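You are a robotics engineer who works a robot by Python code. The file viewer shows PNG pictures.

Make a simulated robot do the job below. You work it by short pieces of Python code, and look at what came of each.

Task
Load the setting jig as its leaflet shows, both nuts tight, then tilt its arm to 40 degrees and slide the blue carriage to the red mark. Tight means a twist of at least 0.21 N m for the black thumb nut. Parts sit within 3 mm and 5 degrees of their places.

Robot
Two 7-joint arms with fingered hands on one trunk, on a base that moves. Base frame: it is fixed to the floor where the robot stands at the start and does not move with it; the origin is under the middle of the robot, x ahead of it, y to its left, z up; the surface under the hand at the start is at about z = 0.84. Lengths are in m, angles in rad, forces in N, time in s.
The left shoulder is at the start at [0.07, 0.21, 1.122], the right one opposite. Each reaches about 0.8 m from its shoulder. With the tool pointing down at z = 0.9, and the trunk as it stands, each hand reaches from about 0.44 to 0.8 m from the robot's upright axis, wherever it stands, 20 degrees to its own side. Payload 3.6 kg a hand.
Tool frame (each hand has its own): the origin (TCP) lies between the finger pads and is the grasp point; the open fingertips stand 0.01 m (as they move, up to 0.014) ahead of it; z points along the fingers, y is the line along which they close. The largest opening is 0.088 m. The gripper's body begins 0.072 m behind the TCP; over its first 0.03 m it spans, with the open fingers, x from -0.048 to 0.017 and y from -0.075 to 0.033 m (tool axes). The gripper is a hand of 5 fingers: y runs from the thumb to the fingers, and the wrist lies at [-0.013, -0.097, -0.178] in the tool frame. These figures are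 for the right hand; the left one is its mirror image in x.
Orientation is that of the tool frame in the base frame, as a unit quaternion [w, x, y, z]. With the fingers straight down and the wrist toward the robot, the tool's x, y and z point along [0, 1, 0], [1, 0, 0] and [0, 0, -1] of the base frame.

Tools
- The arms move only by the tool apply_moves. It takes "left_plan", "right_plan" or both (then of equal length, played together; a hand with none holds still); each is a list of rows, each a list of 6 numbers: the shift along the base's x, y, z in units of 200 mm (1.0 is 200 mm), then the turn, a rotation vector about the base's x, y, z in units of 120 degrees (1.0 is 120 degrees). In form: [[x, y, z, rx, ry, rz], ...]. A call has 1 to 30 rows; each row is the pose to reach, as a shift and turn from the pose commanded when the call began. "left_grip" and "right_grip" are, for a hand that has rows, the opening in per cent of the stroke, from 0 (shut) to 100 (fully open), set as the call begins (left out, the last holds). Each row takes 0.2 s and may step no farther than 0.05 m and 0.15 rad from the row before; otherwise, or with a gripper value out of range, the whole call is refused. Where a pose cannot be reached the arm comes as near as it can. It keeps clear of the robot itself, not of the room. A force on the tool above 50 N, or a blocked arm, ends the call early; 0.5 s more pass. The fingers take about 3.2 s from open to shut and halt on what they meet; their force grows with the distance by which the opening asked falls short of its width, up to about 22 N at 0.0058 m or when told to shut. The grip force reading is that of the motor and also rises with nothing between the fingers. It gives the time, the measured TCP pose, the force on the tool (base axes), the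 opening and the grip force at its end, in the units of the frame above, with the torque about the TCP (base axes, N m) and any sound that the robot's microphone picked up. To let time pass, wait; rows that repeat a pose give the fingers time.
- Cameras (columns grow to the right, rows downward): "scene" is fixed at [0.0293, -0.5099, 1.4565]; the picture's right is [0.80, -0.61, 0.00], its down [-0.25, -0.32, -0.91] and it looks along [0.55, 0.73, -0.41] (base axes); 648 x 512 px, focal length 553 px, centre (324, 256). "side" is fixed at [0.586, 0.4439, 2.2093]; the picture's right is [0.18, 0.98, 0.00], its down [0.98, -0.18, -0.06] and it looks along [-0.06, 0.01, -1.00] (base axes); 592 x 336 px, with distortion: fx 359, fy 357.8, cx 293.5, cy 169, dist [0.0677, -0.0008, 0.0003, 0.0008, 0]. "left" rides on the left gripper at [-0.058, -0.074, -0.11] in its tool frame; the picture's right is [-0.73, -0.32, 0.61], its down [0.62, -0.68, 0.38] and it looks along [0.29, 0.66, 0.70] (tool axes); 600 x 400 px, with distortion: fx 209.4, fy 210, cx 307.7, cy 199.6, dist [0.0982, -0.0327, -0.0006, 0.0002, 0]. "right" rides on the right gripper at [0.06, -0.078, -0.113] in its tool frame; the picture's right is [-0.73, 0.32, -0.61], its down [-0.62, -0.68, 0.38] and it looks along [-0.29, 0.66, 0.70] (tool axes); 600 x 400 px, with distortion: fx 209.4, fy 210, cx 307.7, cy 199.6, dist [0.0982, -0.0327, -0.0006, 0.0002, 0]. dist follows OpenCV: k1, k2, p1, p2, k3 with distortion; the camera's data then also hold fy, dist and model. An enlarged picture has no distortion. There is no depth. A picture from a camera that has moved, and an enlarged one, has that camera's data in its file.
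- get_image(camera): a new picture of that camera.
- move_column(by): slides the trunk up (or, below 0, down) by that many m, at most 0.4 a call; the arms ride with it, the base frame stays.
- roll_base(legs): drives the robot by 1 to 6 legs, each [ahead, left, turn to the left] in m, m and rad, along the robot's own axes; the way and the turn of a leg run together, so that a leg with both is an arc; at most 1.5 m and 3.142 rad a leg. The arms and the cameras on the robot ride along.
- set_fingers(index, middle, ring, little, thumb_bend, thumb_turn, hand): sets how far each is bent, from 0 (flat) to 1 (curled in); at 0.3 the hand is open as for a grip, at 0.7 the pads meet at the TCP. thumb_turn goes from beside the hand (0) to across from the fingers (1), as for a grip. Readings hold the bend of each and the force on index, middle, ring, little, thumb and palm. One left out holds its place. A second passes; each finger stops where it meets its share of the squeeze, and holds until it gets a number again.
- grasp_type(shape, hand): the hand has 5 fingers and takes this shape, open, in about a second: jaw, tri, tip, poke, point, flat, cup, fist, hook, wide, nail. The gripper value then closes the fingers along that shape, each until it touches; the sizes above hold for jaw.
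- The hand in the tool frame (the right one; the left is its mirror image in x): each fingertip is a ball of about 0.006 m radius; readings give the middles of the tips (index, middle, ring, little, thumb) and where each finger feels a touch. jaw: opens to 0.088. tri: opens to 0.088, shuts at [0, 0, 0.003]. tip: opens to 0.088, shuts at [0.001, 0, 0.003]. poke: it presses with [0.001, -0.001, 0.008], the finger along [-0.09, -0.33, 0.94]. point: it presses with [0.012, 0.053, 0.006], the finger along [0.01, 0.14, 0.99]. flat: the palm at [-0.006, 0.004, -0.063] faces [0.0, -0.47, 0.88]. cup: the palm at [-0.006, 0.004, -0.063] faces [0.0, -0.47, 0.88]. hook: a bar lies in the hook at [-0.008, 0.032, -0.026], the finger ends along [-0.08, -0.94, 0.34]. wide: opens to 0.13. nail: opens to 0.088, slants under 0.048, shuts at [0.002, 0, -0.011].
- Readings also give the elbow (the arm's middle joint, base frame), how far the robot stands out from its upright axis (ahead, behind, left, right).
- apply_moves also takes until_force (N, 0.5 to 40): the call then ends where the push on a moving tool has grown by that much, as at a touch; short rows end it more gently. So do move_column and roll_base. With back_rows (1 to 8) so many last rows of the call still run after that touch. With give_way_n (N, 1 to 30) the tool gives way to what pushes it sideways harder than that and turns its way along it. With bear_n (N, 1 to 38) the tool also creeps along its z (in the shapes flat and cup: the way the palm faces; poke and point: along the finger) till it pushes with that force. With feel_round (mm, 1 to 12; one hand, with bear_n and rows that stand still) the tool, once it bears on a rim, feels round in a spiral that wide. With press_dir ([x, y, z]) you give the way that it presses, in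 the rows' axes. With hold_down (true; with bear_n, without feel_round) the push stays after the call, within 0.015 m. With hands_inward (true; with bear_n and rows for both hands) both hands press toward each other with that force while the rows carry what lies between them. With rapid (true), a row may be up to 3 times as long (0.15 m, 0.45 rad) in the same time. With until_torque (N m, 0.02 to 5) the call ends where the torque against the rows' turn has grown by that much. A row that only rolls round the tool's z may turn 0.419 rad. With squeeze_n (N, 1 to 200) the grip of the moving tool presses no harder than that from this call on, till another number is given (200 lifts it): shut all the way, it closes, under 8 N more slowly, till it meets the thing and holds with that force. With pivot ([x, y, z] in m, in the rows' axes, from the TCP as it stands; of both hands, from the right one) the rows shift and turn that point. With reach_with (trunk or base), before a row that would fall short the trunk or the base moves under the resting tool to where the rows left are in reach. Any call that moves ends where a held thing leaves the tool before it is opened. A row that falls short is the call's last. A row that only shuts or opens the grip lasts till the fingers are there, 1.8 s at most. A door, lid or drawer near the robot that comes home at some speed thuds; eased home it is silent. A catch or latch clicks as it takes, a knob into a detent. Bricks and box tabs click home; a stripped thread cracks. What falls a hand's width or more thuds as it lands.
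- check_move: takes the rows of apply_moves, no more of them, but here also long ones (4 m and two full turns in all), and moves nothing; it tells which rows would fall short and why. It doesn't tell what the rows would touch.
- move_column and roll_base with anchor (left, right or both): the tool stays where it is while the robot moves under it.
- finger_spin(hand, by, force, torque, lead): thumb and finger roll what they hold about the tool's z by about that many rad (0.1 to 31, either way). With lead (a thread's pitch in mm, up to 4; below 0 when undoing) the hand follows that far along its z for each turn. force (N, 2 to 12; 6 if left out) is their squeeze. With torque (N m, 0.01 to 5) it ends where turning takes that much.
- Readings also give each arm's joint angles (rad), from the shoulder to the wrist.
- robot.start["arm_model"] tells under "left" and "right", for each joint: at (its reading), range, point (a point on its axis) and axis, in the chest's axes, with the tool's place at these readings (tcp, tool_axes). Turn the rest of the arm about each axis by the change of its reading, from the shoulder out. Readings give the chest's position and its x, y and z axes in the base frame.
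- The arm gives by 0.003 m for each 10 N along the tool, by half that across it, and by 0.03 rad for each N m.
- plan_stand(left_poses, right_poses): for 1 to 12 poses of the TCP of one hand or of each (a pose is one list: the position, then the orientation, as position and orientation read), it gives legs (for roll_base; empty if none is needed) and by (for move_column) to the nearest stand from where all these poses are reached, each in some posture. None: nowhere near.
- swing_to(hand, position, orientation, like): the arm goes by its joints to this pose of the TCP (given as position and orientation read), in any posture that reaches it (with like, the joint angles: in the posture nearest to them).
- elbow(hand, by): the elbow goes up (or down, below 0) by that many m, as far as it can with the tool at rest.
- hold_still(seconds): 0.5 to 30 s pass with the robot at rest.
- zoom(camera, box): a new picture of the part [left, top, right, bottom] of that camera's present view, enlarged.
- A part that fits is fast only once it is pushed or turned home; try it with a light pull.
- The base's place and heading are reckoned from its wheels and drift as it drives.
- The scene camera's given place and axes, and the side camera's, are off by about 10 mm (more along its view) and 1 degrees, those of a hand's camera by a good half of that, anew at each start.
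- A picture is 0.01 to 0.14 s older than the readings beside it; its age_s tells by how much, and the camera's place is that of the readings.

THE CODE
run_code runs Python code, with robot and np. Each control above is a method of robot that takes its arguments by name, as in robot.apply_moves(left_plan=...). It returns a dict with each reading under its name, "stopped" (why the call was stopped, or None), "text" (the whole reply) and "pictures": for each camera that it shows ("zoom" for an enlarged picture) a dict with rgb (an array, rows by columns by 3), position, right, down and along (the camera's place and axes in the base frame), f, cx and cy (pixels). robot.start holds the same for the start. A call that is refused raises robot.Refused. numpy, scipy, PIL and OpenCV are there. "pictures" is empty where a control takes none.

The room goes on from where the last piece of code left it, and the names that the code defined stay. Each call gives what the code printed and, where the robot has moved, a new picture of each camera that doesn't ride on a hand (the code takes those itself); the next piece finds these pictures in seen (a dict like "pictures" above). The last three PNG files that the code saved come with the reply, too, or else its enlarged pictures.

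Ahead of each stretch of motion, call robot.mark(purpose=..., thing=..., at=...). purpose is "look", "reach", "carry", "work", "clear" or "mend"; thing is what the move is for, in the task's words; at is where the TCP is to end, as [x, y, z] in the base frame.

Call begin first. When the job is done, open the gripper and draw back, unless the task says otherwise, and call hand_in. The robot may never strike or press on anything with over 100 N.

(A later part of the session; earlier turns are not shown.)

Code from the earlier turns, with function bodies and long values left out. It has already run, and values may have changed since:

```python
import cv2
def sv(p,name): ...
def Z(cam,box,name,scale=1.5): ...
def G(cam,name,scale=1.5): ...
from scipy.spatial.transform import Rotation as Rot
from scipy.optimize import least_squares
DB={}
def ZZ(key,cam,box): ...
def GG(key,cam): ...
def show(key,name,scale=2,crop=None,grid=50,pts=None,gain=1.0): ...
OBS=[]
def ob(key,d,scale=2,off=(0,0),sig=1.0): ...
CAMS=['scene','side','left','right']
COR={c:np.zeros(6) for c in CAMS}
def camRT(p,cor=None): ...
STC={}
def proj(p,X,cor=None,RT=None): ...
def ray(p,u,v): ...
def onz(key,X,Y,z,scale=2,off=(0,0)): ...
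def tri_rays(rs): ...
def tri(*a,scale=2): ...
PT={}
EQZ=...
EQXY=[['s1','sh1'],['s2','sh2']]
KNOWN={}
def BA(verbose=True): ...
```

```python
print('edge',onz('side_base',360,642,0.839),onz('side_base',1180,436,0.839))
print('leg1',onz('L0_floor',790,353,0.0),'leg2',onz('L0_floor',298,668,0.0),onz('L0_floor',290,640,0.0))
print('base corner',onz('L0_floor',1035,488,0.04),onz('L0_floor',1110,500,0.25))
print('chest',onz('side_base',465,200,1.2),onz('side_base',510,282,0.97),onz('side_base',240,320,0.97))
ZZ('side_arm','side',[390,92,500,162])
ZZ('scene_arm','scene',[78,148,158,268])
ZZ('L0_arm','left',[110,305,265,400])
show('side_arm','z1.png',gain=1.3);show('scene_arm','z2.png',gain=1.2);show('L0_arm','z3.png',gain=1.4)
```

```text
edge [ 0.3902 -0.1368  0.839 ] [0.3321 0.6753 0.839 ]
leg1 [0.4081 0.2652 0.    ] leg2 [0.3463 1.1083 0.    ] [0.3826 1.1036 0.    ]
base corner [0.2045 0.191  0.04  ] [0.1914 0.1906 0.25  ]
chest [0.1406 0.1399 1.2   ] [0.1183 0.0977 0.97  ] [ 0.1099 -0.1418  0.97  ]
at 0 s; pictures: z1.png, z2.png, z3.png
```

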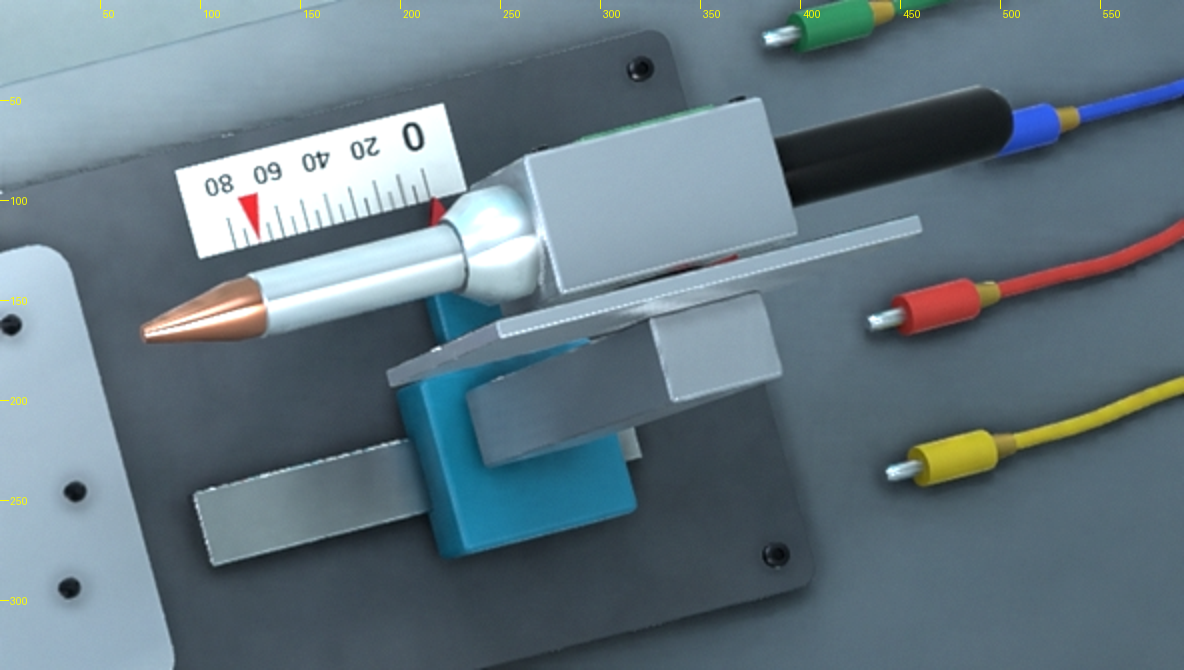

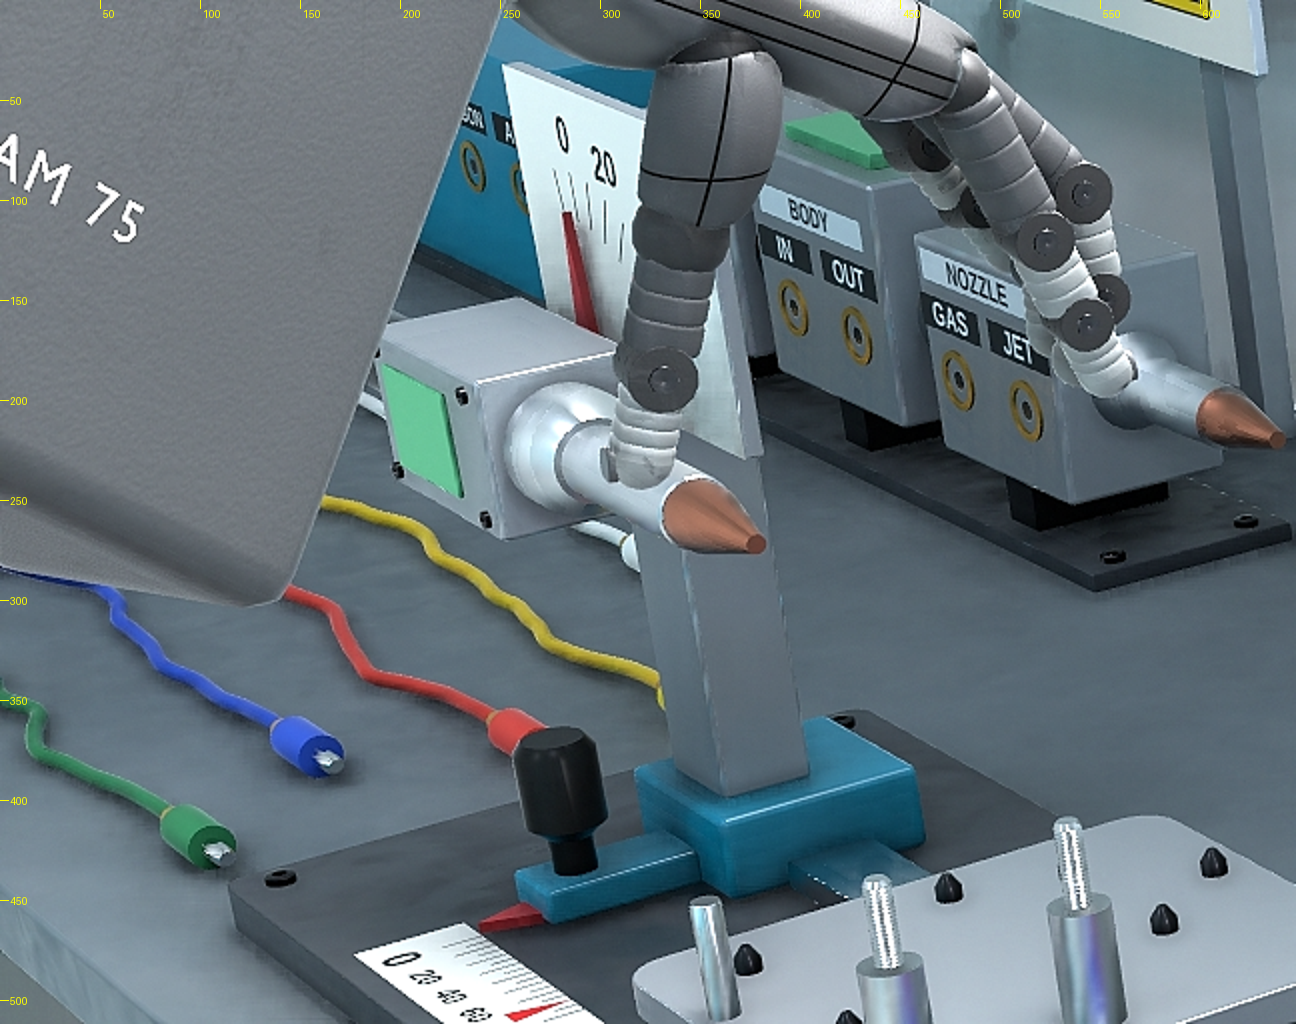

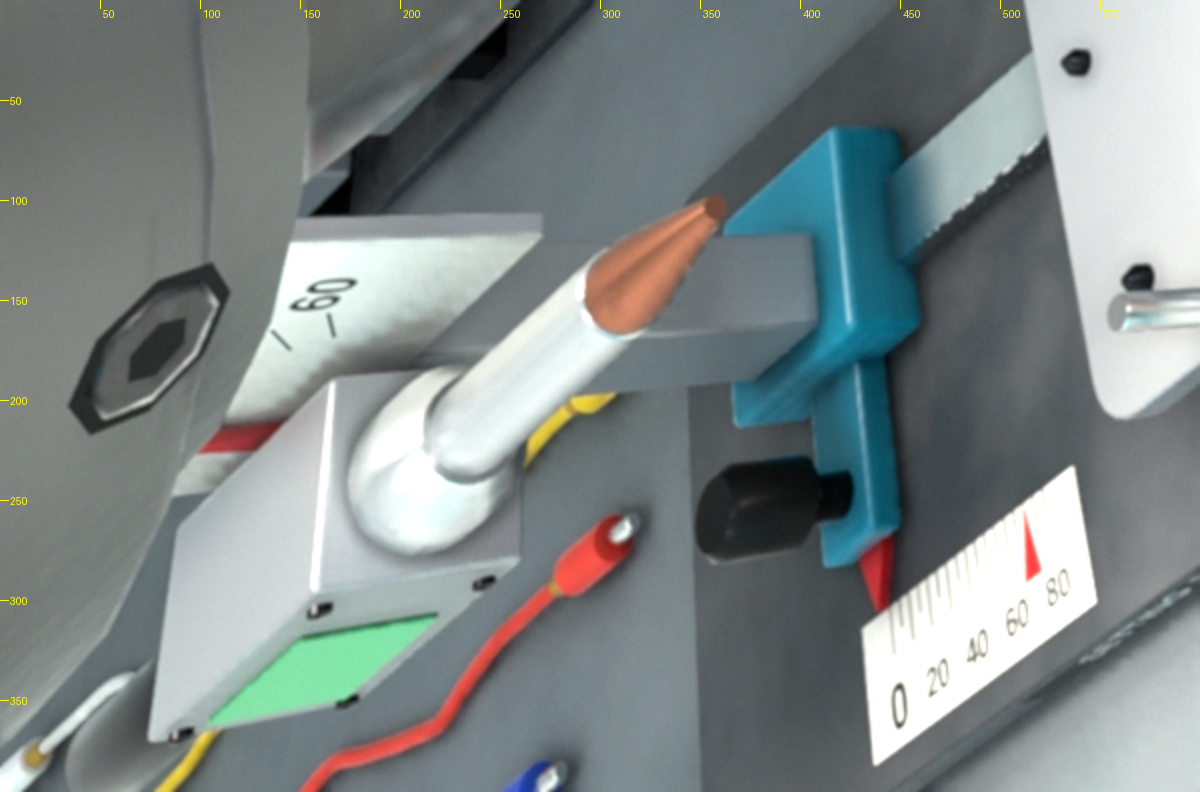

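```python
ob('side_arm',dict(noz=(142,334),bx1=(526,156),bx2=(762,97),bx3=(797,234),b3=(640,68),b4=(776,554),sc1=(443,102),sc2=(466,191),sc3=(199,259),sc4=(175,170),pl1=(391,373),pl2=(917,215),rm=(259,242)))
ob('scene_arm',dict(noz=(755,543),bx1=(473,384),bx3=(520,297),b3=(280,875),sc1=(353,956),sc2=(464,923),pl1=(747,456),pl2=(502,66)))
ob('L0_arm',dict(noz=(715,208),bx1=(313,592),bx2=(150,741),sc1=(875,766),sc2=(861,627),sc3=(1074,464),sc4=(1097,602),pl1=(542,233),rm=(1024,509)))
EQZ+= [['sc1','sc2','sc3','sc4','rm'],['bx1','bx2','bx3']]; EQZ[2]=['b1','b2','b3','b4']
def Rq(q): return Rot.from_quat([q[1],q[2],q[3],q[0]]).as_matrix()
def tips(r,h): return np.array(r[h+'_position'])+np.array(r[h+'_fingertips'])@Rq(r[h+'_orientation']).T
BA()
S=robot.start
ZZ('scene_lh','scene',[108,165,168,213]);ZZ('scene_rh','scene',[300,130,360,185]);ZZ('side_lh','side',[262,95,322,135])
for k,h,n in(('scene_lh','left','z1.png'),('scene_rh','right','z2.png'),('side_lh','left','z3.png')):
    show(k,n,scale=1.5,pts={a:proj(k,t)-.5 for a,t in zip('IMRLT',tips(S,h))})
```

```text
scene [-0.0055 -0.005  -0.0086  0.0045  0.01    0.0262] [0.0046 0.0042 0.0074 0.002  0.0038 0.0022]
side [ 0.0004  0.0023 -0.002  -0.0066 -0.0002 -0.0018] [0.0045 0.0044 0.0081 0.0026 0.0029 0.004 ]
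left [ 0.0034 -0.0019 -0.0111 -0.0048 -0.01    0.0039] [0.0031 0.0031 0.0045 0.0031 0.0029 0.0029]
right [-0.0038 -0.0029  0.008  -0.0012  0.0022 -0.0039] [0.0032 0.0031 0.0047 0.0045 0.0038 0.0037]
s1 [0.4286 0.6981 0.9569] [0.0044 0.0049 0.0052]
s2 [0.4867 0.7024 0.9569] [0.0046 0.0049 0.0052]
post [0.4055 0.7772 0.9309] [0.0046 0.0055 0.0054]
b1 [0.3895 0.6725 0.8533] [0.0044 0.0048 0.0058]
b2 [0.5894 0.6868 0.8533] [0.005  0.005  0.0058]
sh1 [0.4286 0.6982 0.9309] [0.0044 0.0049 0.0054]
sh2 [0.4867 0.7024 0.931 ] [0.0046 0.0049 0.0054]
knob [0.4686 0.5526 0.8729] [0.0043 0.0041 0.0057]
h1 [0.547  0.3823 0.8608] [0.0043 0.0033 0.0057]
h2 [0.6051 0.3865 0.8607] [0.0046 0.0034 0.0057]
h3 [0.5707 0.4564 0.8607] [0.0045 0.0036 0.0057]
rd [0.5893 0.2742 0.855 ] [0.0044 0.0031 0.0058]
pinend [0.4377 0.3527 0.9249] [0.0039 0.0031 0.0055]
n1 [ 0.7994 -0.1402  0.8519] [0.0055 0.0047 0.0058]
n2 [ 0.8606 -0.053   0.8519] [0.0059 0.0043 0.0058]
g1 [0.8681 0.0129 0.8709] [0.0059 0.004  0.0057]
bp1 [ 0.7182 -0.0528  0.8729] [0.005  0.0041 0.0057]
bp2 [ 0.7148 -0.0049  0.8729] [0.0049 0.0039 0.0057]
bp3 [0.7104 0.0473 0.8729] [0.0049 0.0036 0.0057]
bp4 [0.7071 0.0993 0.873 ] [0.0049 0.0034 0.0057]
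bp5 [0.704  0.1471 0.8729] [0.0049 0.0033 0.0057]
dm [0.8157 0.215  0.9083] [0.0056 0.0034 0.0055]
g2 [0.7601 0.3615 0.8709] [0.0053 0.0035 0.0057]
noz [0.4491 0.8149 1.0196] [0.0047 0.0057 0.0049]
bx1 [0.4153 0.948  1.0445] [0.0049 0.0067 0.0048]
bx2 [0.4094 1.0315 1.0444] [0.0052 0.0074 0.0049]
bx3 [0.4579 1.0339 1.0446] [0.0053 0.0074 0.0049]
b3 [0.3598 1.0823 0.8532] [0.0054 0.008  0.0059]
sc1 [0.3592 1.0034 0.8504] [0.0052 0.0074 0.0059]
sc2 [0.3959 1.0059 0.8505] [0.0052 0.0074 0.0059]
sc3 [0.4039 0.8955 0.8504] [0.0049 0.0065 0.0059]
sc4 [0.3672 0.8929 0.8504] [0.0049 0.0065 0.0059]
pl1 [0.4778 0.8977 1.0194] [0.0049 0.0064 0.005 ]
pl2 [0.4665 1.0355 1.1188] [0.0052 0.0074 0.0046]
rm [0.4008 0.9207 0.8504] [0.005  0.0067 0.0059]
rms 0.3634907603048577
at 0 s; pictures: z1.png, z2.png, z3.png
```

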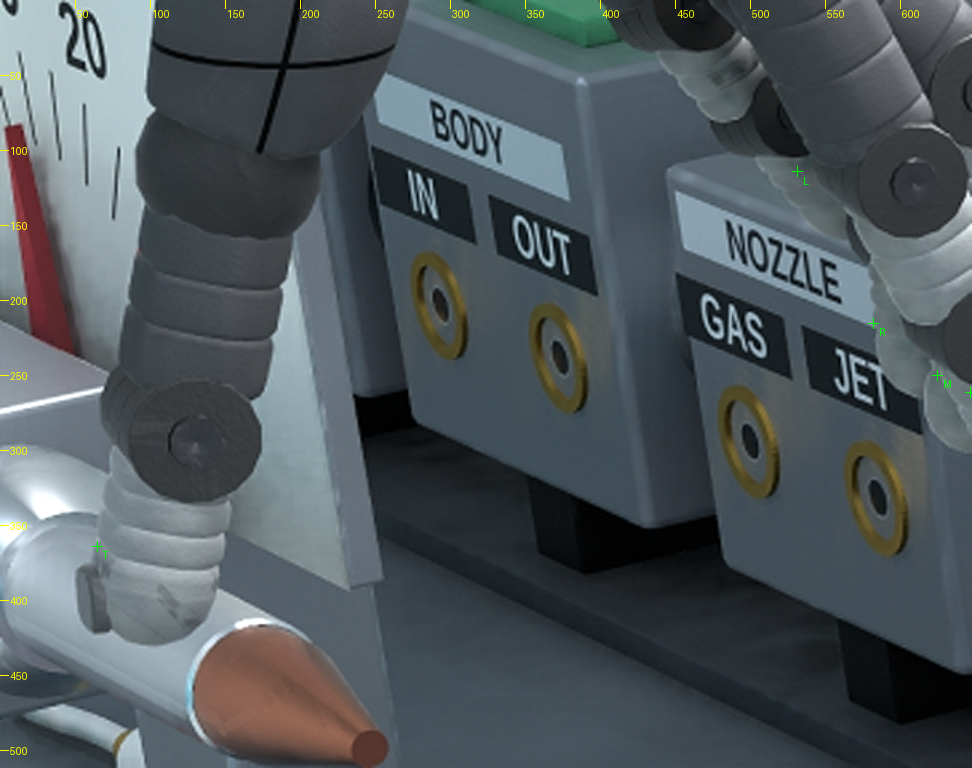

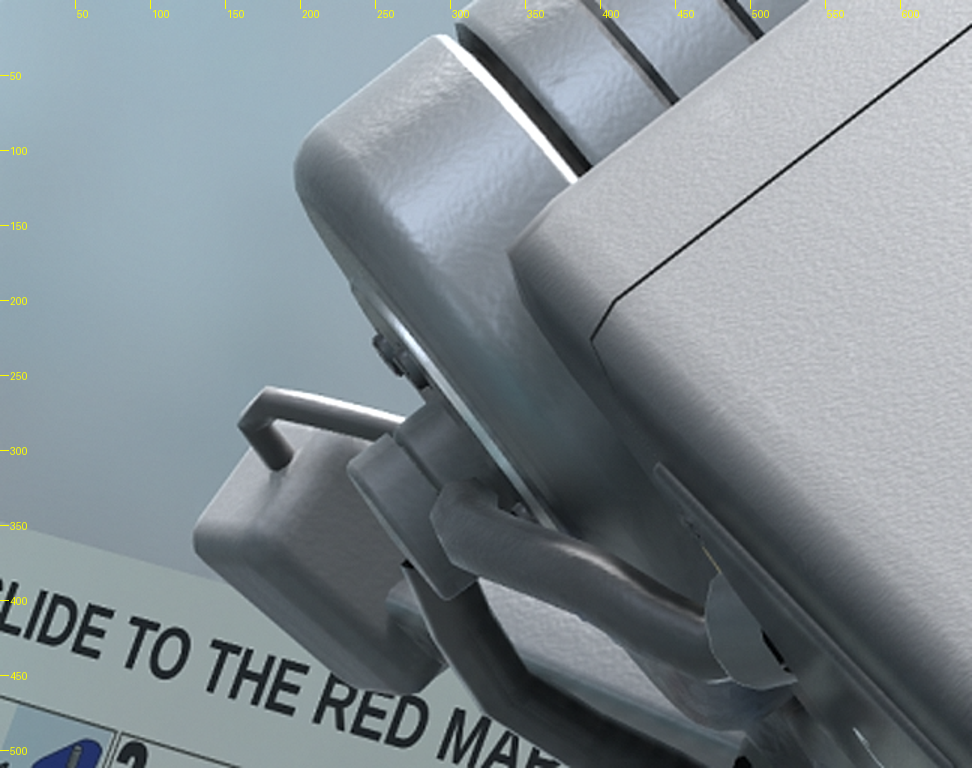

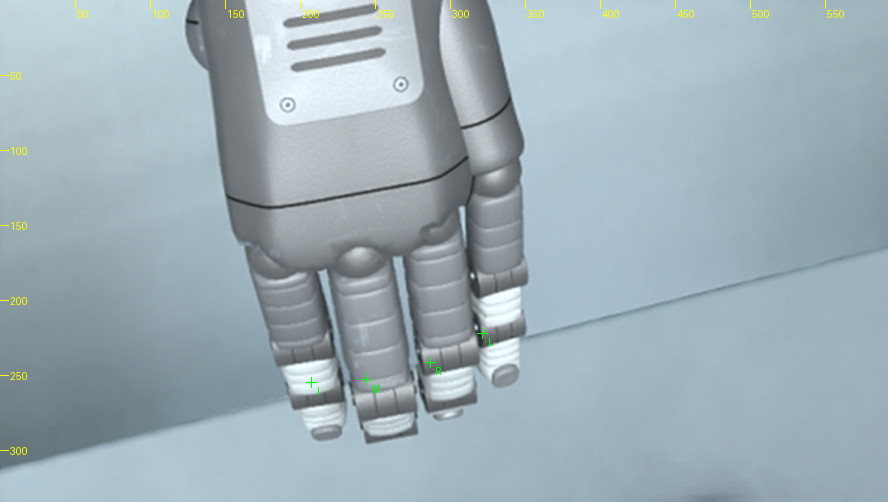

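```python
def addtips(tag,r,h,s=0.001):
    for a,t in zip('IMRLT',tips(r,h)): KN[tag+a]=(t,s)
KN={}
addtips('l0',S,'left');addtips('r0',S,'right')
def obk(key,d,scale=2,sig=2.0,off=(0,0)):
    ob(key,d,scale=scale,sig=sig,off=off)
    for n in d: KNOWN[n]=KN[n]
obk('scene_lh',dict(l0T=(160,592)),1.5,5)
obk('side_lh',dict(l0I=(324,413),l0L=(501,361)),1.5,3)
obk('scene_arm',dict(l0I=(1106,368)),2,2)
BA()
ZZ('side_rh','side',[118,195,178,240]);ZZ('L0_h','left',[220,150,380,330]);ZZ('R0_h','right',[230,160,400,345])
for k,h,n in(('side_rh','right','z1.png'),('L0_h','left','z2.png'),('R0_h','right','z3.png')):
    show(k,n,scale=2,pts={a:proj(k,t)-.5 for a,t in zip('IMRLT',tips(S,h))},gain=1.3)
```

```text
scene [-0.0091 -0.0093 -0.0103  0.0039  0.0083  0.0262] [0.0043 0.0022 0.0063 0.002  0.0036 0.0022]
side [-0.0023 -0.003  -0.0018 -0.0052 -0.0006 -0.0034] [0.0032 0.0028 0.0065 0.0025 0.0029 0.0038]
left [ 0.0033 -0.0014 -0.0189 -0.0066 -0.0099  0.0032] [0.0013 0.0012 0.0014 0.003  0.0029 0.0028]
right [-0.0028 -0.0009  0.0003 -0.0015  0.0013 -0.0056] [0.0026 0.0022 0.0017 0.0045 0.0036 0.0034]
s1 [0.4215 0.6948 0.9637] [0.0013 0.002  0.0017]
s2 [0.4792 0.6991 0.9638] [0.0015 0.0021 0.0017]
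post [0.3983 0.7735 0.9379] [0.0016 0.0025 0.0018]
b1 [0.3825 0.6693 0.8607] [0.0013 0.002  0.0023]
b2 [0.5813 0.6837 0.8606] [0.0019 0.0023 0.0023]
sh1 [0.4214 0.6948 0.9379] [0.0014 0.002  0.0018]
sh2 [0.4792 0.6991 0.9379] [0.0015 0.0021 0.0018]
knob [0.4613 0.5501 0.8802] [0.0012 0.0015 0.0021]
h1 [0.5396 0.3809 0.868 ] [0.0015 0.0014 0.0022]
h2 [0.5974 0.3851 0.8679] [0.0018 0.0015 0.0022]
h3 [0.563  0.4545 0.868 ] [0.0016 0.0014 0.0022]
rd [0.5819 0.2733 0.8621] [0.0018 0.0017 0.0025]
pinend [0.431  0.3512 0.9319] [0.0011 0.0012 0.0023]
n1 [ 0.7915 -0.1386  0.8588] [0.0036 0.004  0.0025]
n2 [ 0.8523 -0.0517  0.8588] [0.0037 0.0036 0.0025]
g1 [0.8597 0.0139 0.8777] [0.0036 0.0033 0.0024]
bp1 [ 0.7106 -0.0517  0.8799] [0.003  0.0034 0.0023]
bp2 [ 0.7072 -0.0041  0.8798] [0.0029 0.0031 0.0023]
bp3 [0.7028 0.0478 0.8799] [0.0028 0.0029 0.0023]
bp4 [0.6993 0.0996 0.8799] [0.0026 0.0026 0.0023]
bp5 [0.6962 0.1471 0.8799] [0.0025 0.0024 0.0023]
dm [0.8073 0.2148 0.9149] [0.003  0.0023 0.0023]
g2 [0.7517 0.3604 0.8777] [0.0026 0.0019 0.0024]
noz [0.4417 0.811  1.0261] [0.0017 0.0027 0.0015]
bx1 [0.4079 0.9434 1.0509] [0.0021 0.0034 0.0015]
bx2 [0.4019 1.0264 1.0508] [0.0024 0.004  0.0015]
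bx3 [0.4502 1.0288 1.0509] [0.0024 0.004  0.0015]
b3 [0.3522 1.0769 0.8606] [0.0026 0.0046 0.0023]
sc1 [0.3518 0.9983 0.8579] [0.0024 0.0041 0.0024]
sc2 [0.3882 1.0008 0.858 ] [0.0024 0.0041 0.0024]
sc3 [0.3965 0.8911 0.8579] [0.002  0.0034 0.0024]
sc4 [0.36   0.8884 0.8579] [0.002  0.0033 0.0024]
pl1 [0.4701 0.8934 1.0258] [0.002  0.0032 0.0016]
pl2 [0.4588 1.0305 1.1247] [0.0024 0.004  0.0014]
rm [0.3933 0.9161 0.8579] [0.0021 0.0035 0.0024]
l0T [0.3048 0.445  1.1717] [0.0008 0.001  0.0009]
l0I [0.4039 0.4407 1.1714] [0.0007 0.0008 0.0009]
l0L [0.4024 0.4821 1.1889] [0.0008 0.0008 0.001 ]
rms 0.3588733456851304
at 0 s; pictures: z1.png, z2.png, z3.png
```

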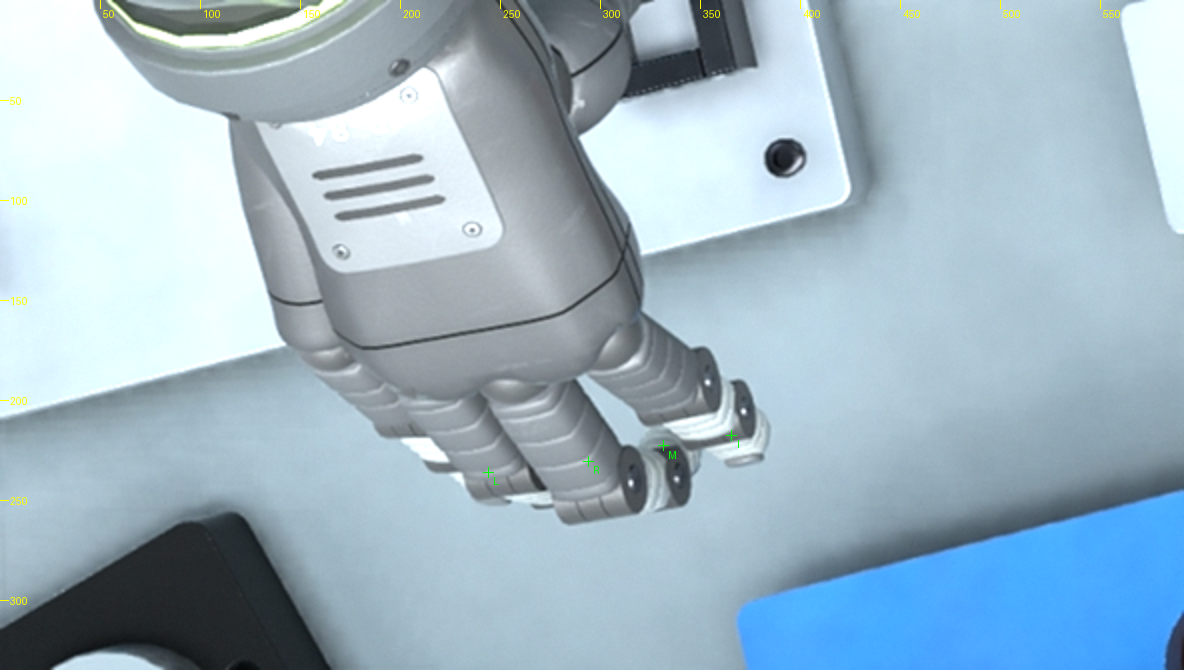

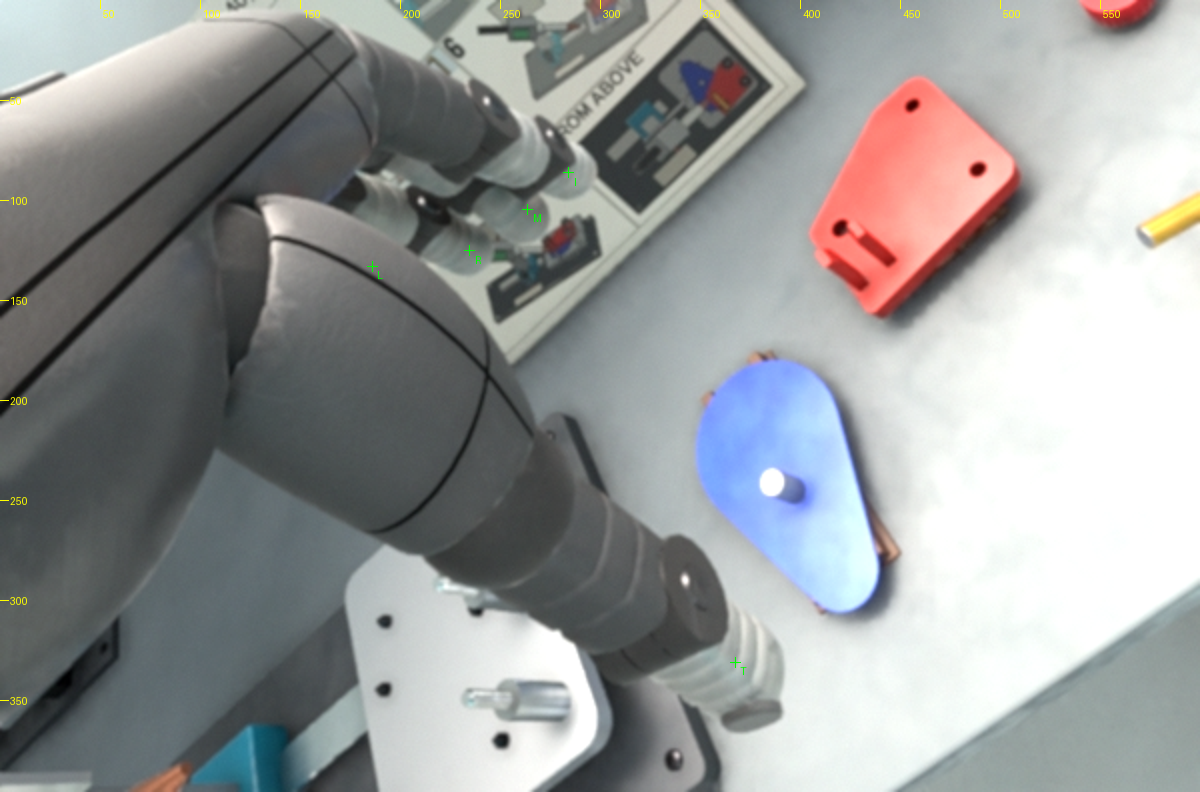

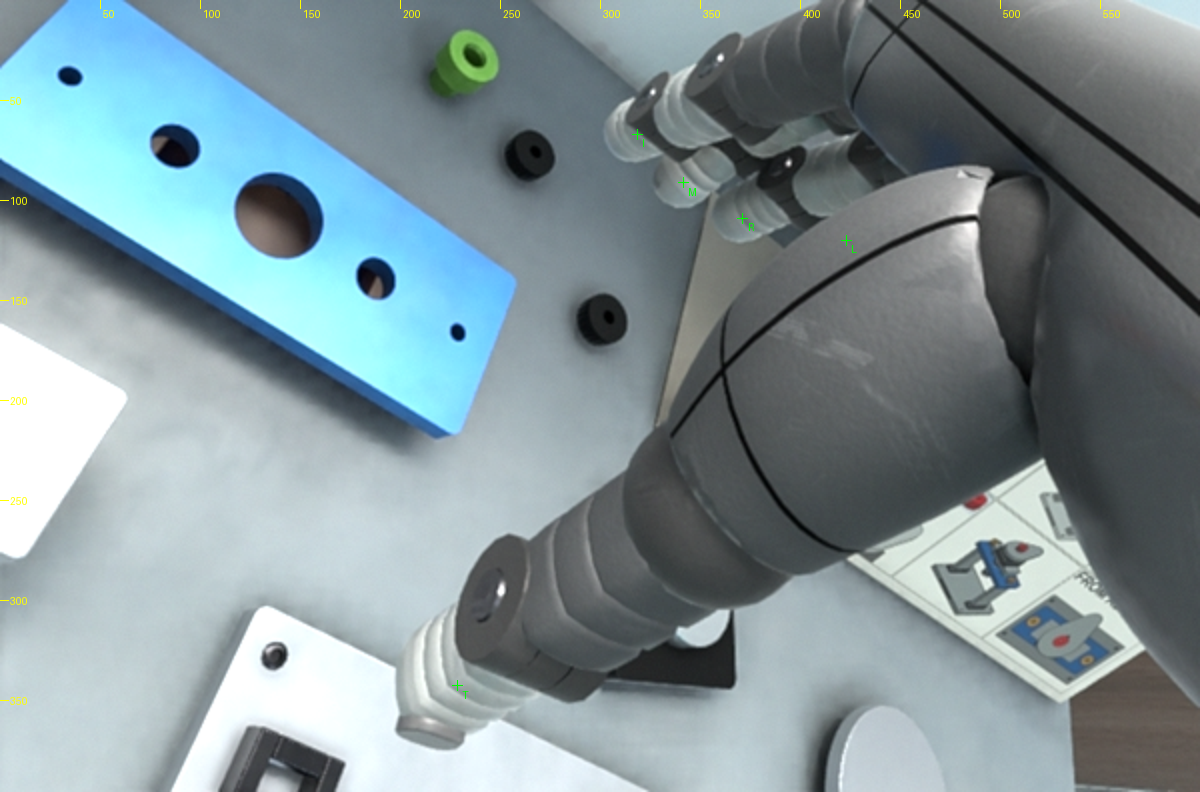

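```python
obk('L0_h',dict(l0I=(567,170),l0M=(519,211),l0R=(463,247),l0T=(738,665)),2,4)
obk('R0_h',dict(r0I=(634,132),r0M=(683,180),r0R=(742,214),r0T=(443,678)),2,4)
obk('side_rh',dict(r0I=(742,432)),2,3)
BA(False); print({k:v.round(4) for k,v in COR.items()}); print({n:PT[n].round(4) for n in('s1','s2','knob','h1','n1','n2','b1')})
AM=robot.start['arm_model']
def rod(a,t):
    K=np.array([[0,-a[2],a[1]],[a[2],0,-a[0]],[-a[1],a[0],0]]); return np.eye(3)+np.sin(t)*K+(1-np.cos(t))*K@K
AMn={h:dict(at=np.array(m['at']),pt=np.array(m['point']),ax=np.array([np.array(a)/np.linalg.norm(a) for a in m['axis']]),tcp=np.array(m['tcp']),R=np.array(m['tool_axes']).T,lo=np.array(m['range'])[:,0],hi=np.array(m['range'])[:,1]) for h,m in AM.items()}
def fk(h,q):
    m=AMn[h];R=np.eye(3);t=np.zeros(3);P=[];A=[]
    for i in range(7):
        p=R@m['pt'][i]+t;a=R@m['ax'][i];P.append(p);A.append(a)
        Ri=rod(a,q[i]-m['at'][i]);R=Ri@R;t=Ri@(t-p)+p
    return R@m['tcp']+t,R@m['R'],np.array(P),np.array(A)
def ik(h,p,R,q0,it=80,mid=0.03):
    m=AMn[h];q=np.array(q0,float);c=(m['lo']+m['hi'])/2;w=(m['hi']-m['lo'])/2
    for k in range(it):
        x,Rr,P,A=fk(h,q); e=np.r_[p-x,0.3*Rot.from_matrix(R@Rr.T).as_rotvec()]
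        J=np.vstack([np.cross(A,x-P).T,0.3*A.T])
        Jp=J.T@np.linalg.inv(J@J.T+1e-4*np.eye(6)); dq=Jp@e
        if k<it-15: dq+=(np.eye(7)-Jp@J)@(-((q-c)/w)**5*0.3)
        lim=((q<=m['lo']+1e-6)&(dq<0))|((q>=m['hi']-1e-6)&(dq>0))
        if lim.any():
            J[:,lim]=0; dq=J.T@np.linalg.solve(J@J.T+1e-4*np.eye(6),e)
        n=np.abs(dq).max()
        if n>0.3: dq*=0.3/n
        q=np.clip(q+dq,m['lo'],m['hi'])
        if n<1e-3: break
    x,Rr,P,A=fk(h,q); e=np.linalg.norm(np.r_[p-x,0.3*Rot.from_matrix(R@Rr.T).as_rotvec()])
    return q,e,min((q-m['lo']).min(),(m['hi']-q).min())
def Rz(d): return rod([0,0,1],np.radians(d))
R0=np.array([[0,1,0],[1,0,0],[0,0,-1.]]).T
def RY(yaw,pitch=0,roll=0): return Rz(yaw)@rod([0,1,0],np.radians(-pitch))@rod([1,0,0],np.radians(roll))@R0
def Q(R): q=Rot.from_matrix(R).as_quat(); return [float(q[3]),float(q[0]),float(q[1]),float(q[2])]
def tochest(st,p,R): Rb=Rz(st[2]); return Rb.T@(np.array(p)-[st[0]+.004,st[1],st[3]]),Rb.T@R
def ikw(h,st,p,R,q0=None):
    pc,Rc=tochest(st,p,R); return ik(h,pc,Rc,AMn[h]['at'] if q0 is None else q0)
import time
t=time.time()
for st in[(0,0,0,1.122),(0.06,0.28,30,1.122)]:
  print(st)
  for nm,p in(('pick',[.461,.55,.87]),('place',[.495,.772,.925])):
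    for sgn in(1,-1):
        q=None;out=[]
        for y in range(0,181,15):
            q,e,mg=ikw('left',st,p,RY(st[2]+sgn*y),q); out.append('%d:%s'%(st[2]+sgn*y,'%.2f'%mg if e<.002 else 'x'))
        print(nm,' '.join(out))
print(time.time()-t)
```

```text
{'scene': array([-0.0088, -0.0086, -0.0138,  0.0037,  0.0089,  0.0265]), 'side': array([-0.0024, -0.0025, -0.0042, -0.005 , -0.001 , -0.003 ]), 'left': array([ 0.0041, -0.0016, -0.0194, -0.0066, -0.0096,  0.0035]), 'right': array([-0.0021, -0.0004,  0.0008, -0.0028,  0.002 , -0.006 ])}
{'s1': array([0.4215, 0.6949, 0.9627]), 's2': array([0.4794, 0.6992, 0.9627]), 'knob': array([0.4613, 0.5498, 0.8789]), 'h1': array([0.5398, 0.3801, 0.8667]), 'n1': array([ 0.7923, -0.141 ,  0.8574]), 'n2': array([ 0.8532, -0.0539,  0.8574]), 'b1': array([0.3823, 0.6693, 0.8594])}
(0, 0, 0, 1.122)
pick 0:0.77 15:0.75 30:0.60 45:0.38 60:0.16 75:0.00 90:0.00 105:x 120:x 135:x 150:x 165:x 180:x
pick 0:0.77 -15:0.67 -30:0.45 -45:0.20 -60:0.02 -75:x -90:x -105:x -120:x -135:x -150:x -165:x -180:x
place 0:x 15:x 30:x 45:x 60:x 75:x 90:x 105:x 120:x 135:x 150:x 165:x 180:x
place 0:x -15:x -30:x -45:x -60:x -75:x -90:x -105:x -120:x -135:x -150:x -165:x -180:x
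(0.06, 0.28, 30, 1.122)
pick 30:x 45:x 60:x 75:x 90:x 105:x 120:x 135:x 150:x 165:x 180:x 195:x 210:x
pick 30:x 15:x 0:x -15:x -30:x -45:x -60:x -75:x -90:x -105:x -120:x -135:x -150:x
place 30:0.04 45:0.00 60:x 75:x 90:x 105:x 120:x 135:x 150:x 165:x 180:x 195:x 210:x
place 30:0.04 15:0.08 0:0.05 -15:0.00 -30:0.00 -45:x -60:x -75:x -90:x -105:x -120:x -135:x -150:x
0.8848891258239746
at 0 s; pictures: none, as the robot has not moved
```

```python
rng=np.random.default_rng(0)
def ikbest(h,st,p,R,n=6,q0=None):
    m=AMn[h];best=None
    seeds=([q0] if q0 is not None else [])+[m['lo']+(m['hi']-m['lo'])*(0.15+0.7*rng.random(7)) for _ in range(n)]
    for s in seeds:
        q,e,mg=ikw(h,st,p,R,s)
        if e<0.001 and (best is None or mg>best[1]): best=(q,mg)
    return best
t=time.time()
for st in[(0.06,0.28,30,1.25),(0.06,0.28,30,1.38),(0.1,0.35,20,1.3),(0.1,0.35,20,1.39),(0.1,0.45,0,1.3),(0.1,0.45,0,1.39)]:
  print(st)
  for nm,p in(('pick',[.461,.55,.87]),('place',[.495,.772,.925])):
        q=None;out=[]
        for y in range(-140,181,20):
            b=ikbest('left',st,p,RY(y),3,q)
            if b: q=b[0]; out.append('%d:%.2f'%(y,b[1]))
        print(nm,' '.join(out))
print(time.time()-t)
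```

```text
(0.06, 0.28, 30, 1.25)
pick -140:0.00 -120:0.08 -100:0.26 -80:0.44 -60:0.62 -40:0.59 -20:0.59 0:0.40 20:0.20 40:0.06 60:0.03 80:0.02 100:0.00 120:0.00 140:0.00
place -60:0.14 -40:0.45 -20:0.50 0:0.65 20:0.52 40:0.36 60:0.20 80:0.17 100:0.07 120:0.00
(0.06, 0.28, 30, 1.38)
pick -100:0.12 -80:0.42 -60:0.67 -40:0.57 -20:0.63 0:0.64 20:0.43 40:0.29 60:0.17 80:0.10 100:0.02 120:0.00
place -20:0.72 0:0.59 20:0.79 40:0.54 60:0.42 80:0.33 100:0.19
(0.1, 0.35, 20, 1.3)
pick -140:0.17 -120:0.30 -100:0.45 -80:0.59 -60:0.57 -40:0.61 -20:0.52 0:0.27 20:0.06 40:0.10 60:0.07 80:0.06 100:0.04 120:0.02 140:0.00 160:0.00 180:0.02
place -120:0.00 -100:0.01 -80:0.27 -60:0.48 -40:0.71 -20:0.74 0:0.67 20:0.46 40:0.24 60:0.07 80:0.09 100:0.05 120:0.01 140:0.00 180:0.00
(0.1, 0.35, 20, 1.39)
pick -140:0.16 -120:0.30 -100:0.47 -80:0.65 -60:0.70 -40:0.83 -20:0.68 0:0.51 20:0.38 40:0.26 60:0.16 80:0.03 100:0.02 120:0.00 140:0.00 160:0.00 180:0.00
place -100:0.03 -80:0.28 -60:0.52 -40:0.89 -20:0.85 0:0.90 20:0.62 40:0.35 60:0.24 80:0.16 100:0.10 120:0.05 140:0.00 160:0.00
(0.1, 0.45, 0, 1.3)
pick -100:0.61 -80:0.55 -60:0.45 -40:0.38 -20:0.28 0:0.19 20:0.14 40:0.06 120:0.02 140:0.02 160:0.10 180:0.15
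place -140:0.08 -120:0.17 -100:0.34 -80:0.56 -60:0.65 -40:0.52 -20:0.41 0:0.32 20:0.28 40:0.01 60:0.00 80:0.00 120:0.00 140:0.00 160:0.00 180:0.08
(0.1, 0.45, 0, 1.39)
pick -140:0.35 -120:0.51 -100:0.69 -80:0.64 -60:0.75 -40:0.68 -20:0.54 0:0.39 20:0.31 40:0.20 60:0.07 80:0.03 100:0.04 120:0.04 140:0.06 160:0.09 180:0.15
place -140:0.06 -120:0.06 -100:0.31 -80:0.67 -60:0.89 -40:0.76 -20:0.66 0:0.58 20:0.41 40:0.22 60:0.13 80:0.05 100:0.04 120:0.04 140:0.04 160:0.03 180:0.04
7.211925506591797
at 0 s; pictures: none, as the robot has not moved
```

```python
t=time.time()
def yawset(h,st,p,ys,n=1,thr=0.05):
    q=AMn[h]['at'];out=[]
    for y in ys:
        b=ikbest(h,st,p,RY(y),n,q)
        if b:
            q=b[0]
            if b[1]>thr: out.append((y,round(b[1],2)))
    return out
n1=[.792,-.141,.852];n2=[.853,-.054,.852];s1=[.4215,.695,.96];s2=[.479,.699,.96]
for xy in[(0.08,0.25,30),(0.12,0.28,30),(0.12,0.33,20),(0.12,0.25,40),(0.15,0.35,15)]:
  for z in(1.05,1.15,1.25):
    st=xy+(z,);print(st)
    for nm,p,ys in(('n1',n1,range(-45,16,15)),('n2',n2,range(-45,16,15)),('s1',s1,range(15,121,15)),('s2',s2,range(15,121,15))):
        print('  ',nm,[(a,float(b)) for a,b in yawset('right',st,p,ys)])
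print(time.time()-t)
```

```text
(0.08, 0.25, 30, 1.05)
   n1 [(-45, 0.48), (-30, 0.46), (-15, 0.41), (0, 0.35), (15, 0.35)]
   n2 [(-45, 0.16), (-30, 0.45), (-15, 0.42), (0, 0.39), (15, 0.29)]
   s1 [(45, 0.11), (60, 0.2), (75, 0.25), (90, 0.26), (105, 0.24), (120, 0.17)]
   s2 [(45, 0.14), (60, 0.22), (75, 0.25), (90, 0.25), (105, 0.19)]
(0.08, 0.25, 30, 1.15)
   n1 [(-45, 0.4), (-30, 0.59), (-15, 0.78), (0, 0.88), (15, 0.82)]
   n2 [(-45, 0.35), (-30, 0.5), (-15, 0.65), (0, 0.23), (15, 0.55)]
   s1 [(45, 0.12), (60, 0.21), (75, 0.26), (90, 0.28), (105, 0.26), (120, 0.2)]
   s2 [(30, 0.05), (45, 0.15), (60, 0.24), (75, 0.27), (90, 0.27), (105, 0.22), (120, 0.08)]
(0.08, 0.25, 30, 1.25)
   n1 [(-45, 0.63), (-30, 0.69), (-15, 0.7), (15, 0.68)]
   n2 [(-45, 0.61), (-30, 0.6), (-15, 0.79), (0, 0.72), (15, 0.52)]
   s1 [(45, 0.08), (60, 0.16), (75, 0.21), (90, 0.19), (105, 0.17), (120, 0.15)]
   s2 [(45, 0.14), (60, 0.21), (75, 0.24), (90, 0.23), (105, 0.16)]
(0.12, 0.28, 30, 1.05)
   n1 [(-45, 0.35), (-30, 0.54), (-15, 0.52), (0, 0.48), (15, 0.61)]
   n2 [(-45, 0.1), (-30, 0.25), (-15, 0.42), (0, 0.52), (15, 0.54)]
   s1 [(45, 0.16), (60, 0.25), (75, 0.31), (90, 0.34), (105, 0.34), (120, 0.31)]
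   s2 [(30, 0.11), (45, 0.21), (60, 0.3), (75, 0.35), (90, 0.37), (105, 0.35), (120, 0.25)]
(0.12, 0.28, 30, 1.15)
   n1 [(-45, 0.52), (-30, 0.77), (-15, 0.81), (0, 0.84), (15, 0.65)]
   n2 [(-45, 0.32), (-30, 0.49), (-15, 0.66), (0, 0.29), (15, 0.8)]
   s1 [(45, 0.15), (60, 0.24), (75, 0.31), (90, 0.35), (105, 0.35), (120, 0.32)]
   s2 [(30, 0.12), (45, 0.23), (60, 0.31), (75, 0.36), (90, 0.38), (105, 0.37), (120, 0.31)]
(0.12, 0.28, 30, 1.25)
   n1 [(-45, 0.59), (-30, 0.62), (-15, 0.81), (15, 0.9)]
   n2 [(-45, 0.55), (-30, 0.63), (-15, 0.86), (0, 0.94), (15, 0.77)]
   s1 [(45, 0.11), (60, 0.2), (75, 0.31), (90, 0.34), (105, 0.33), (120, 0.3)]
   s2 [(30, 0.12), (45, 0.22), (60, 0.3), (75, 0.35), (90, 0.36), (105, 0.34), (120, 0.28)]
(0.12, 0.33, 20, 1.05)
   n1 [(-45, 0.57), (-30, 0.66), (-15, 0.69), (0, 0.67), (15, 0.43)]
   n2 [(-45, 0.22), (-30, 0.35), (-15, 0.46), (15, 0.15)]
   s1 [(45, 0.11), (60, 0.19), (75, 0.25), (90, 0.28), (105, 0.27), (120, 0.24)]
   s2 [(30, 0.08), (45, 0.17), (60, 0.24), (75, 0.29), (90, 0.3), (105, 0.28), (120, 0.22)]
(0.12, 0.33, 20, 1.15)
   n1 [(-45, 0.47), (-30, 0.64), (-15, 0.61), (0, 0.63), (15, 0.49)]
   n2 [(-45, 0.5), (-30, 0.48), (-15, 0.59), (0, 0.64), (15, 0.55)]
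   s1 [(45, 0.07), (60, 0.18), (75, 0.25), (90, 0.28), (105, 0.28), (120, 0.25)]
   s2 [(30, 0.07), (45, 0.16), (60, 0.24), (75, 0.29), (90, 0.31), (105, 0.29), (120, 0.24)]
(0.12, 0.33, 20, 1.25)
   n1 [(-45, 0.69), (-30, 0.82), (-15, 0.87), (0, 0.73), (15, 0.44)]
   n2 [(-45, 0.64), (-30, 0.75), (-15, 0.73), (0, 0.61), (15, 0.17)]
   s1 [(45, 0.06), (60, 0.19), (75, 0.25), (90, 0.28), (105, 0.27), (120, 0.23)]
   s2 [(30, 0.07), (45, 0.17), (60, 0.24), (75, 0.28), (90, 0.29), (105, 0.27), (120, 0.21)]
(0.12, 0.25, 40, 1.05)
   n1 [(-45, 0.47), (-30, 0.41), (-15, 0.62), (0, 0.5), (15, 0.53)]
   n2 [(-45, 0.19), (-30, 0.53), (-15, 0.54), (0, 0.32), (15, 0.7)]
   s1 [(30, 0.15), (45, 0.25), (60, 0.34), (75, 0.43), (90, 0.42)]
   s2 [(15, 0.05), (30, 0.17), (45, 0.27), (60, 0.36), (75, 0.43), (90, 0.38), (105, 0.36), (120, 0.44)]
(0.12, 0.25, 40, 1.15)
   n1 [(-45, 0.69), (-30, 0.62), (-15, 0.61), (0, 0.64), (15, 0.59)]
   n2 [(-45, 0.35), (-30, 0.6), (-15, 0.83), (0, 0.81), (15, 0.85)]
   s1 [(30, 0.14), (45, 0.25), (60, 0.35), (75, 0.43), (90, 0.48), (105, 0.07), (120, 0.18)]
   s2 [(15, 0.09), (30, 0.21), (45, 0.31), (60, 0.43), (75, 0.5), (90, 0.3), (120, 0.42)]
(0.12, 0.25, 40, 1.25)
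   n1 [(-45, 0.83), (-30, 0.89), (-15, 0.88), (0, 0.89), (15, 0.93)]
   n2 [(-45, 0.56), (-30, 0.59), (-15, 0.67), (0, 0.52)]
   s1 [(30, 0.13), (45, 0.23), (60, 0.33), (75, 0.4), (90, 0.44), (105, 0.08), (120, 0.19)]
   s2 [(15, 0.11), (30, 0.22), (45, 0.32), (60, 0.41), (75, 0.46), (90, 0.5), (105, 0.51), (120, 0.45)]
(0.15, 0.35, 15, 1.05)
   n1 [(-45, 0.46), (-30, 0.42), (-15, 0.36), (0, 0.56), (15, 0.37)]
   n2 [(-45, 0.22), (-30, 0.35), (-15, 0.46), (0, 0.48), (15, 0.44)]
   s1 [(60, 0.12), (75, 0.18), (90, 0.21), (105, 0.21), (120, 0.18)]
   s2 [(45, 0.1), (60, 0.18), (75, 0.22), (90, 0.24), (105, 0.22), (120, 0.17)]
(0.15, 0.35, 15, 1.15)
   n1 [(-45, 0.46), (-30, 0.63), (-15, 0.56), (0, 0.61), (15, 0.55)]
   n2 [(-45, 0.4), (-30, 0.55), (-15, 0.55), (0, 0.52), (15, 0.53)]
   s1 [(60, 0.08), (75, 0.14), (90, 0.18), (120, 0.19)]
   s2 [(45, 0.09), (60, 0.17), (75, 0.22), (90, 0.24), (105, 0.23), (120, 0.19)]
(0.15, 0.35, 15, 1.25)
   n1 [(-45, 0.64), (-30, 0.77), (-15, 0.63), (0, 0.65), (15, 0.55)]
   n2 [(-45, 0.61), (-30, 0.75), (-15, 0.61), (0, 0.68), (15, 0.49)]
   s1 [(60, 0.07), (75, 0.13), (90, 0.16), (120, 0.18)]
   s2 [(45, 0.05), (60, 0.13), (75, 0.18), (90, 0.19), (120, 0.17)]
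6.665708541870117
at 0 s; pictures: none, as the robot has not moved
```

```python
def emul(st,p,R,cur=(-0.001,0.0015,0.06,1.1226)):
    Rb=Rz(st[2]-cur[2]).T; pp=Rb@(np.array(p)-[st[0],st[1],st[3]])+[cur[0],cur[1],cur[3]]
    return [float(a) for a in pp]+Q(Rb@R)
for xy in[(0.09,0.28,30)]:
    for z in(1.2,1.27,1.33):
        st=xy+(z,);print(st)
        for h,nm,p,y in(('right','n1',n1,-20),('right','n2',n2,-15),('right','s1',s1,75),('right','s2',s2,75),('right','s1',s1,60),('left','bp',[.461,.55,.87],-90),('left','bl',[.495,.772,.925],90),('left','bl',[.495,.772,.99],90),('left','rp',[.557,.415,.86],20),('left','rl',[.44,.73,.94],20),('left','pp',[.43,.31,.91],4),('left','pl',[.435,.766,.97],94),('left','pl',[.435,.766,1.03],94)):
            r=robot.plan_stand(**{h+'_poses':[emul(st,p,RY(y))]})
            b=ikbest(h,st,p,RY(y),2,AMn[h]['at'])
            print('  ',h,nm,y,r.get('legs'),r.get('by'),None if b is None else (b[0].round(2),round(b[1],2)))
print(r['text'])
```

```text
(0.09, 0.28, 30, 1.2)
   right n1 -20 [[0.0, -0.075, 0.0]] 0.0 (array([ 0.5 ,  1.52, -1.05,  1.16,  1.21, -0.52,  0.86]), np.float64(0.89))
   right n2 -15 [[0.075, -0.075, 0.0]] 0.0 (array([ 0.9 ,  1.28, -1.25,  1.  ,  1.13, -0.66,  0.76]), np.float64(0.75))
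   right s1 75 [[0.0, 0.075, 0.0]] 0.0 (array([ 1.46, -0.05, -1.64,  1.4 ,  1.01, -1.01,  0.83]), np.float64(0.35))
   right s2 75 [[0.0, 0.075, 0.0]] 0.0 (array([ 1.42, -0.02, -1.57,  1.25,  1.08, -0.97,  0.6 ]), np.float64(0.38))
   right s1 60 [[0.075, 0.0, 0.0]] 0.0 (array([ 1.67, -0.15, -1.89,  1.4 , -2.05,  0.97, -1.86]), np.float64(0.25))
   left bp -90 [] 0.0 (array([ 1.36,  0.55, -1.74,  1.5 , -1.08,  1.05,  1.77]), np.float64(0.36))
   left bl 90 [] 0.0 None
   left bl 90 [] 0.0 (array([ 1.97,  0.45, -2.31,  1.53, -1.76,  1.35, -1.04]), np.float64(0.07))
   left rp 20 [] 0.0 (array([ 1.41,  0.02, -1.93,  1.62,  0.7 , -1.24,  1.72]), np.float64(0.17))
   left rl 20 [] 0.0 (array([ 1.3 ,  1.06, -1.52,  1.99,  0.87, -1.02,  0.94]), np.float64(0.39))
   left pp 4 [] 0.0 (array([ 1.72, -0.19, -2.04,  2.08,  0.81, -1.3 ,  2.06]), np.float64(0.12))
   left pl 94 [] 0.0 (array([-1.13,  2.57,  0.78,  1.78,  1.31, -1.39,  2.3 ]), np.float64(0.0))
   left pl 94 [] 0.0 (array([ 2.18,  0.57, -2.39,  1.79,  1.44, -1.41,  2.21]), np.float64(0.01))
(0.09, 0.28, 30, 1.27)
   right n1 -20 [[0.075, -0.075, 0.0]] 0.0 (array([ 0.75,  1.36, -1.48,  0.95, -1.88,  0.35, -2.26]), np.float64(0.74))
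   right n2 -15 [[0.075, -0.075, 0.0]] -0.1 (array([ 0.66,  1.07, -0.92,  0.74,  1.05, -0.58,  0.61]), np.float64(0.71))
   right s1 75 [[0.075, 0.0, 0.0]] 0.0 (array([ 1.25, -0.07, -1.61,  1.32,  0.83, -0.98,  0.77]), np.float64(0.33))
   right s2 75 [[0.075, 0.0, 0.0]] 0.0 (array([ 1.46, -0.08, -1.88,  1.16, -1.98,  0.71, -2.42]), np.float64(0.32))
   right s1 60 [[0.075, 0.0, 0.0]] 0.0 (array([ 1.28, -0.12, -1.67,  1.32,  0.73, -1.1 ,  1.12]), np.float64(0.28))
   left bp -90 [] -0.1 (array([ 1.18,  0.49, -1.69,  1.35, -1.16,  1.04,  1.67]), np.float64(0.38))
   left bl 90 [] -0.1 (array([ 0.59, -0.39,  0.32,  1.38,  2.16,  1.4 , -2.34]), np.float64(0.01))
   left bl 90 [] 0.0 None
   left rp 20 [] -0.1 (array([ 0.42, -0.11, -0.95,  1.46, -0.18, -1.34,  0.82]), np.float64(0.08))
   left rl 20 [] 0.0 (array([ 0.93,  0.99, -1.26,  1.9 ,  0.69, -0.99,  0.87]), np.float64(0.43))
   left pp 4 [] 0.0 (array([ 1.39, -0.13, -2.08,  1.96,  0.55, -1.38,  1.94]), np.float64(0.03))
   left pl 94 [] 0.0 None
   left pl 94 [] 0.0 (array([-1.15,  2.57,  0.78,  1.78,  1.3 , -1.38,  2.31]), np.float64(0.0))
(0.09, 0.28, 30, 1.33)
   right n1 -20 [[0.075, -0.075, 0.0]] -0.1 (array([ 0.45,  0.6 ,  0.97,  0.63,  0.11, -0.73, -0.29]), np.float64(0.59))
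   right n2 -15 [[0.075, -0.075, 0.0]] -0.1 None
   right s1 75 [[0.075, 0.0, 0.0]] 0.0 (array([ 1.05, -0.1 , -1.52,  1.19,  0.67, -0.93,  0.66]), np.float64(0.3))
   right s2 75 [[0.075, 0.075, 0.0]] 0.0 (array([ 1.07, -0.09, -1.46,  1.02,  0.8 , -0.85,  0.45]), np.float64(0.31))
   right s1 60 [[0.0, 0.075, 0.0]] 0.0 (array([ 1.05, -0.14, -1.55,  1.2 ,  0.52, -1.07,  1.  ]), np.float64(0.26))
   left bp -90 [[0.075, 0.0, 0.0]] 0.0 (array([ 0.95,  0.41, -1.48,  1.16,  1.8 , -1.11, -1.57]), np.float64(0.3))
   left bl 90 [[0.075, 0.0, 0.0]] 0.0 (array([ 0.52, -0.27,  0.19,  1.23, -0.86, -1.35,  0.99]), np.float64(0.07))
   left bl 90 [] -0.1 (array([ 0.59, -0.39,  0.31,  1.38, -0.98, -1.41,  0.8 ]), np.float64(0.0))
   left rp 20 [] -0.1 (array([ 0.72,  0.  , -1.45,  1.27,  0.11, -1.17,  1.28]), np.float64(0.24))
   left rl 20 [] 0.0 (array([ 0.81,  0.93, -1.27,  1.77,  0.57, -0.88,  0.89]), np.float64(0.54))
   left pp 4 [] 0.0 (array([-0.06, -0.11, -1.01,  1.82,  2.72,  1.31, -2.63]), np.float64(0.1))
   left pl 94 [] 0.0 None
   left pl 94 [] 0.0 None
legs: []
by: 0.0
at 0 s; pictures: scene, side
```

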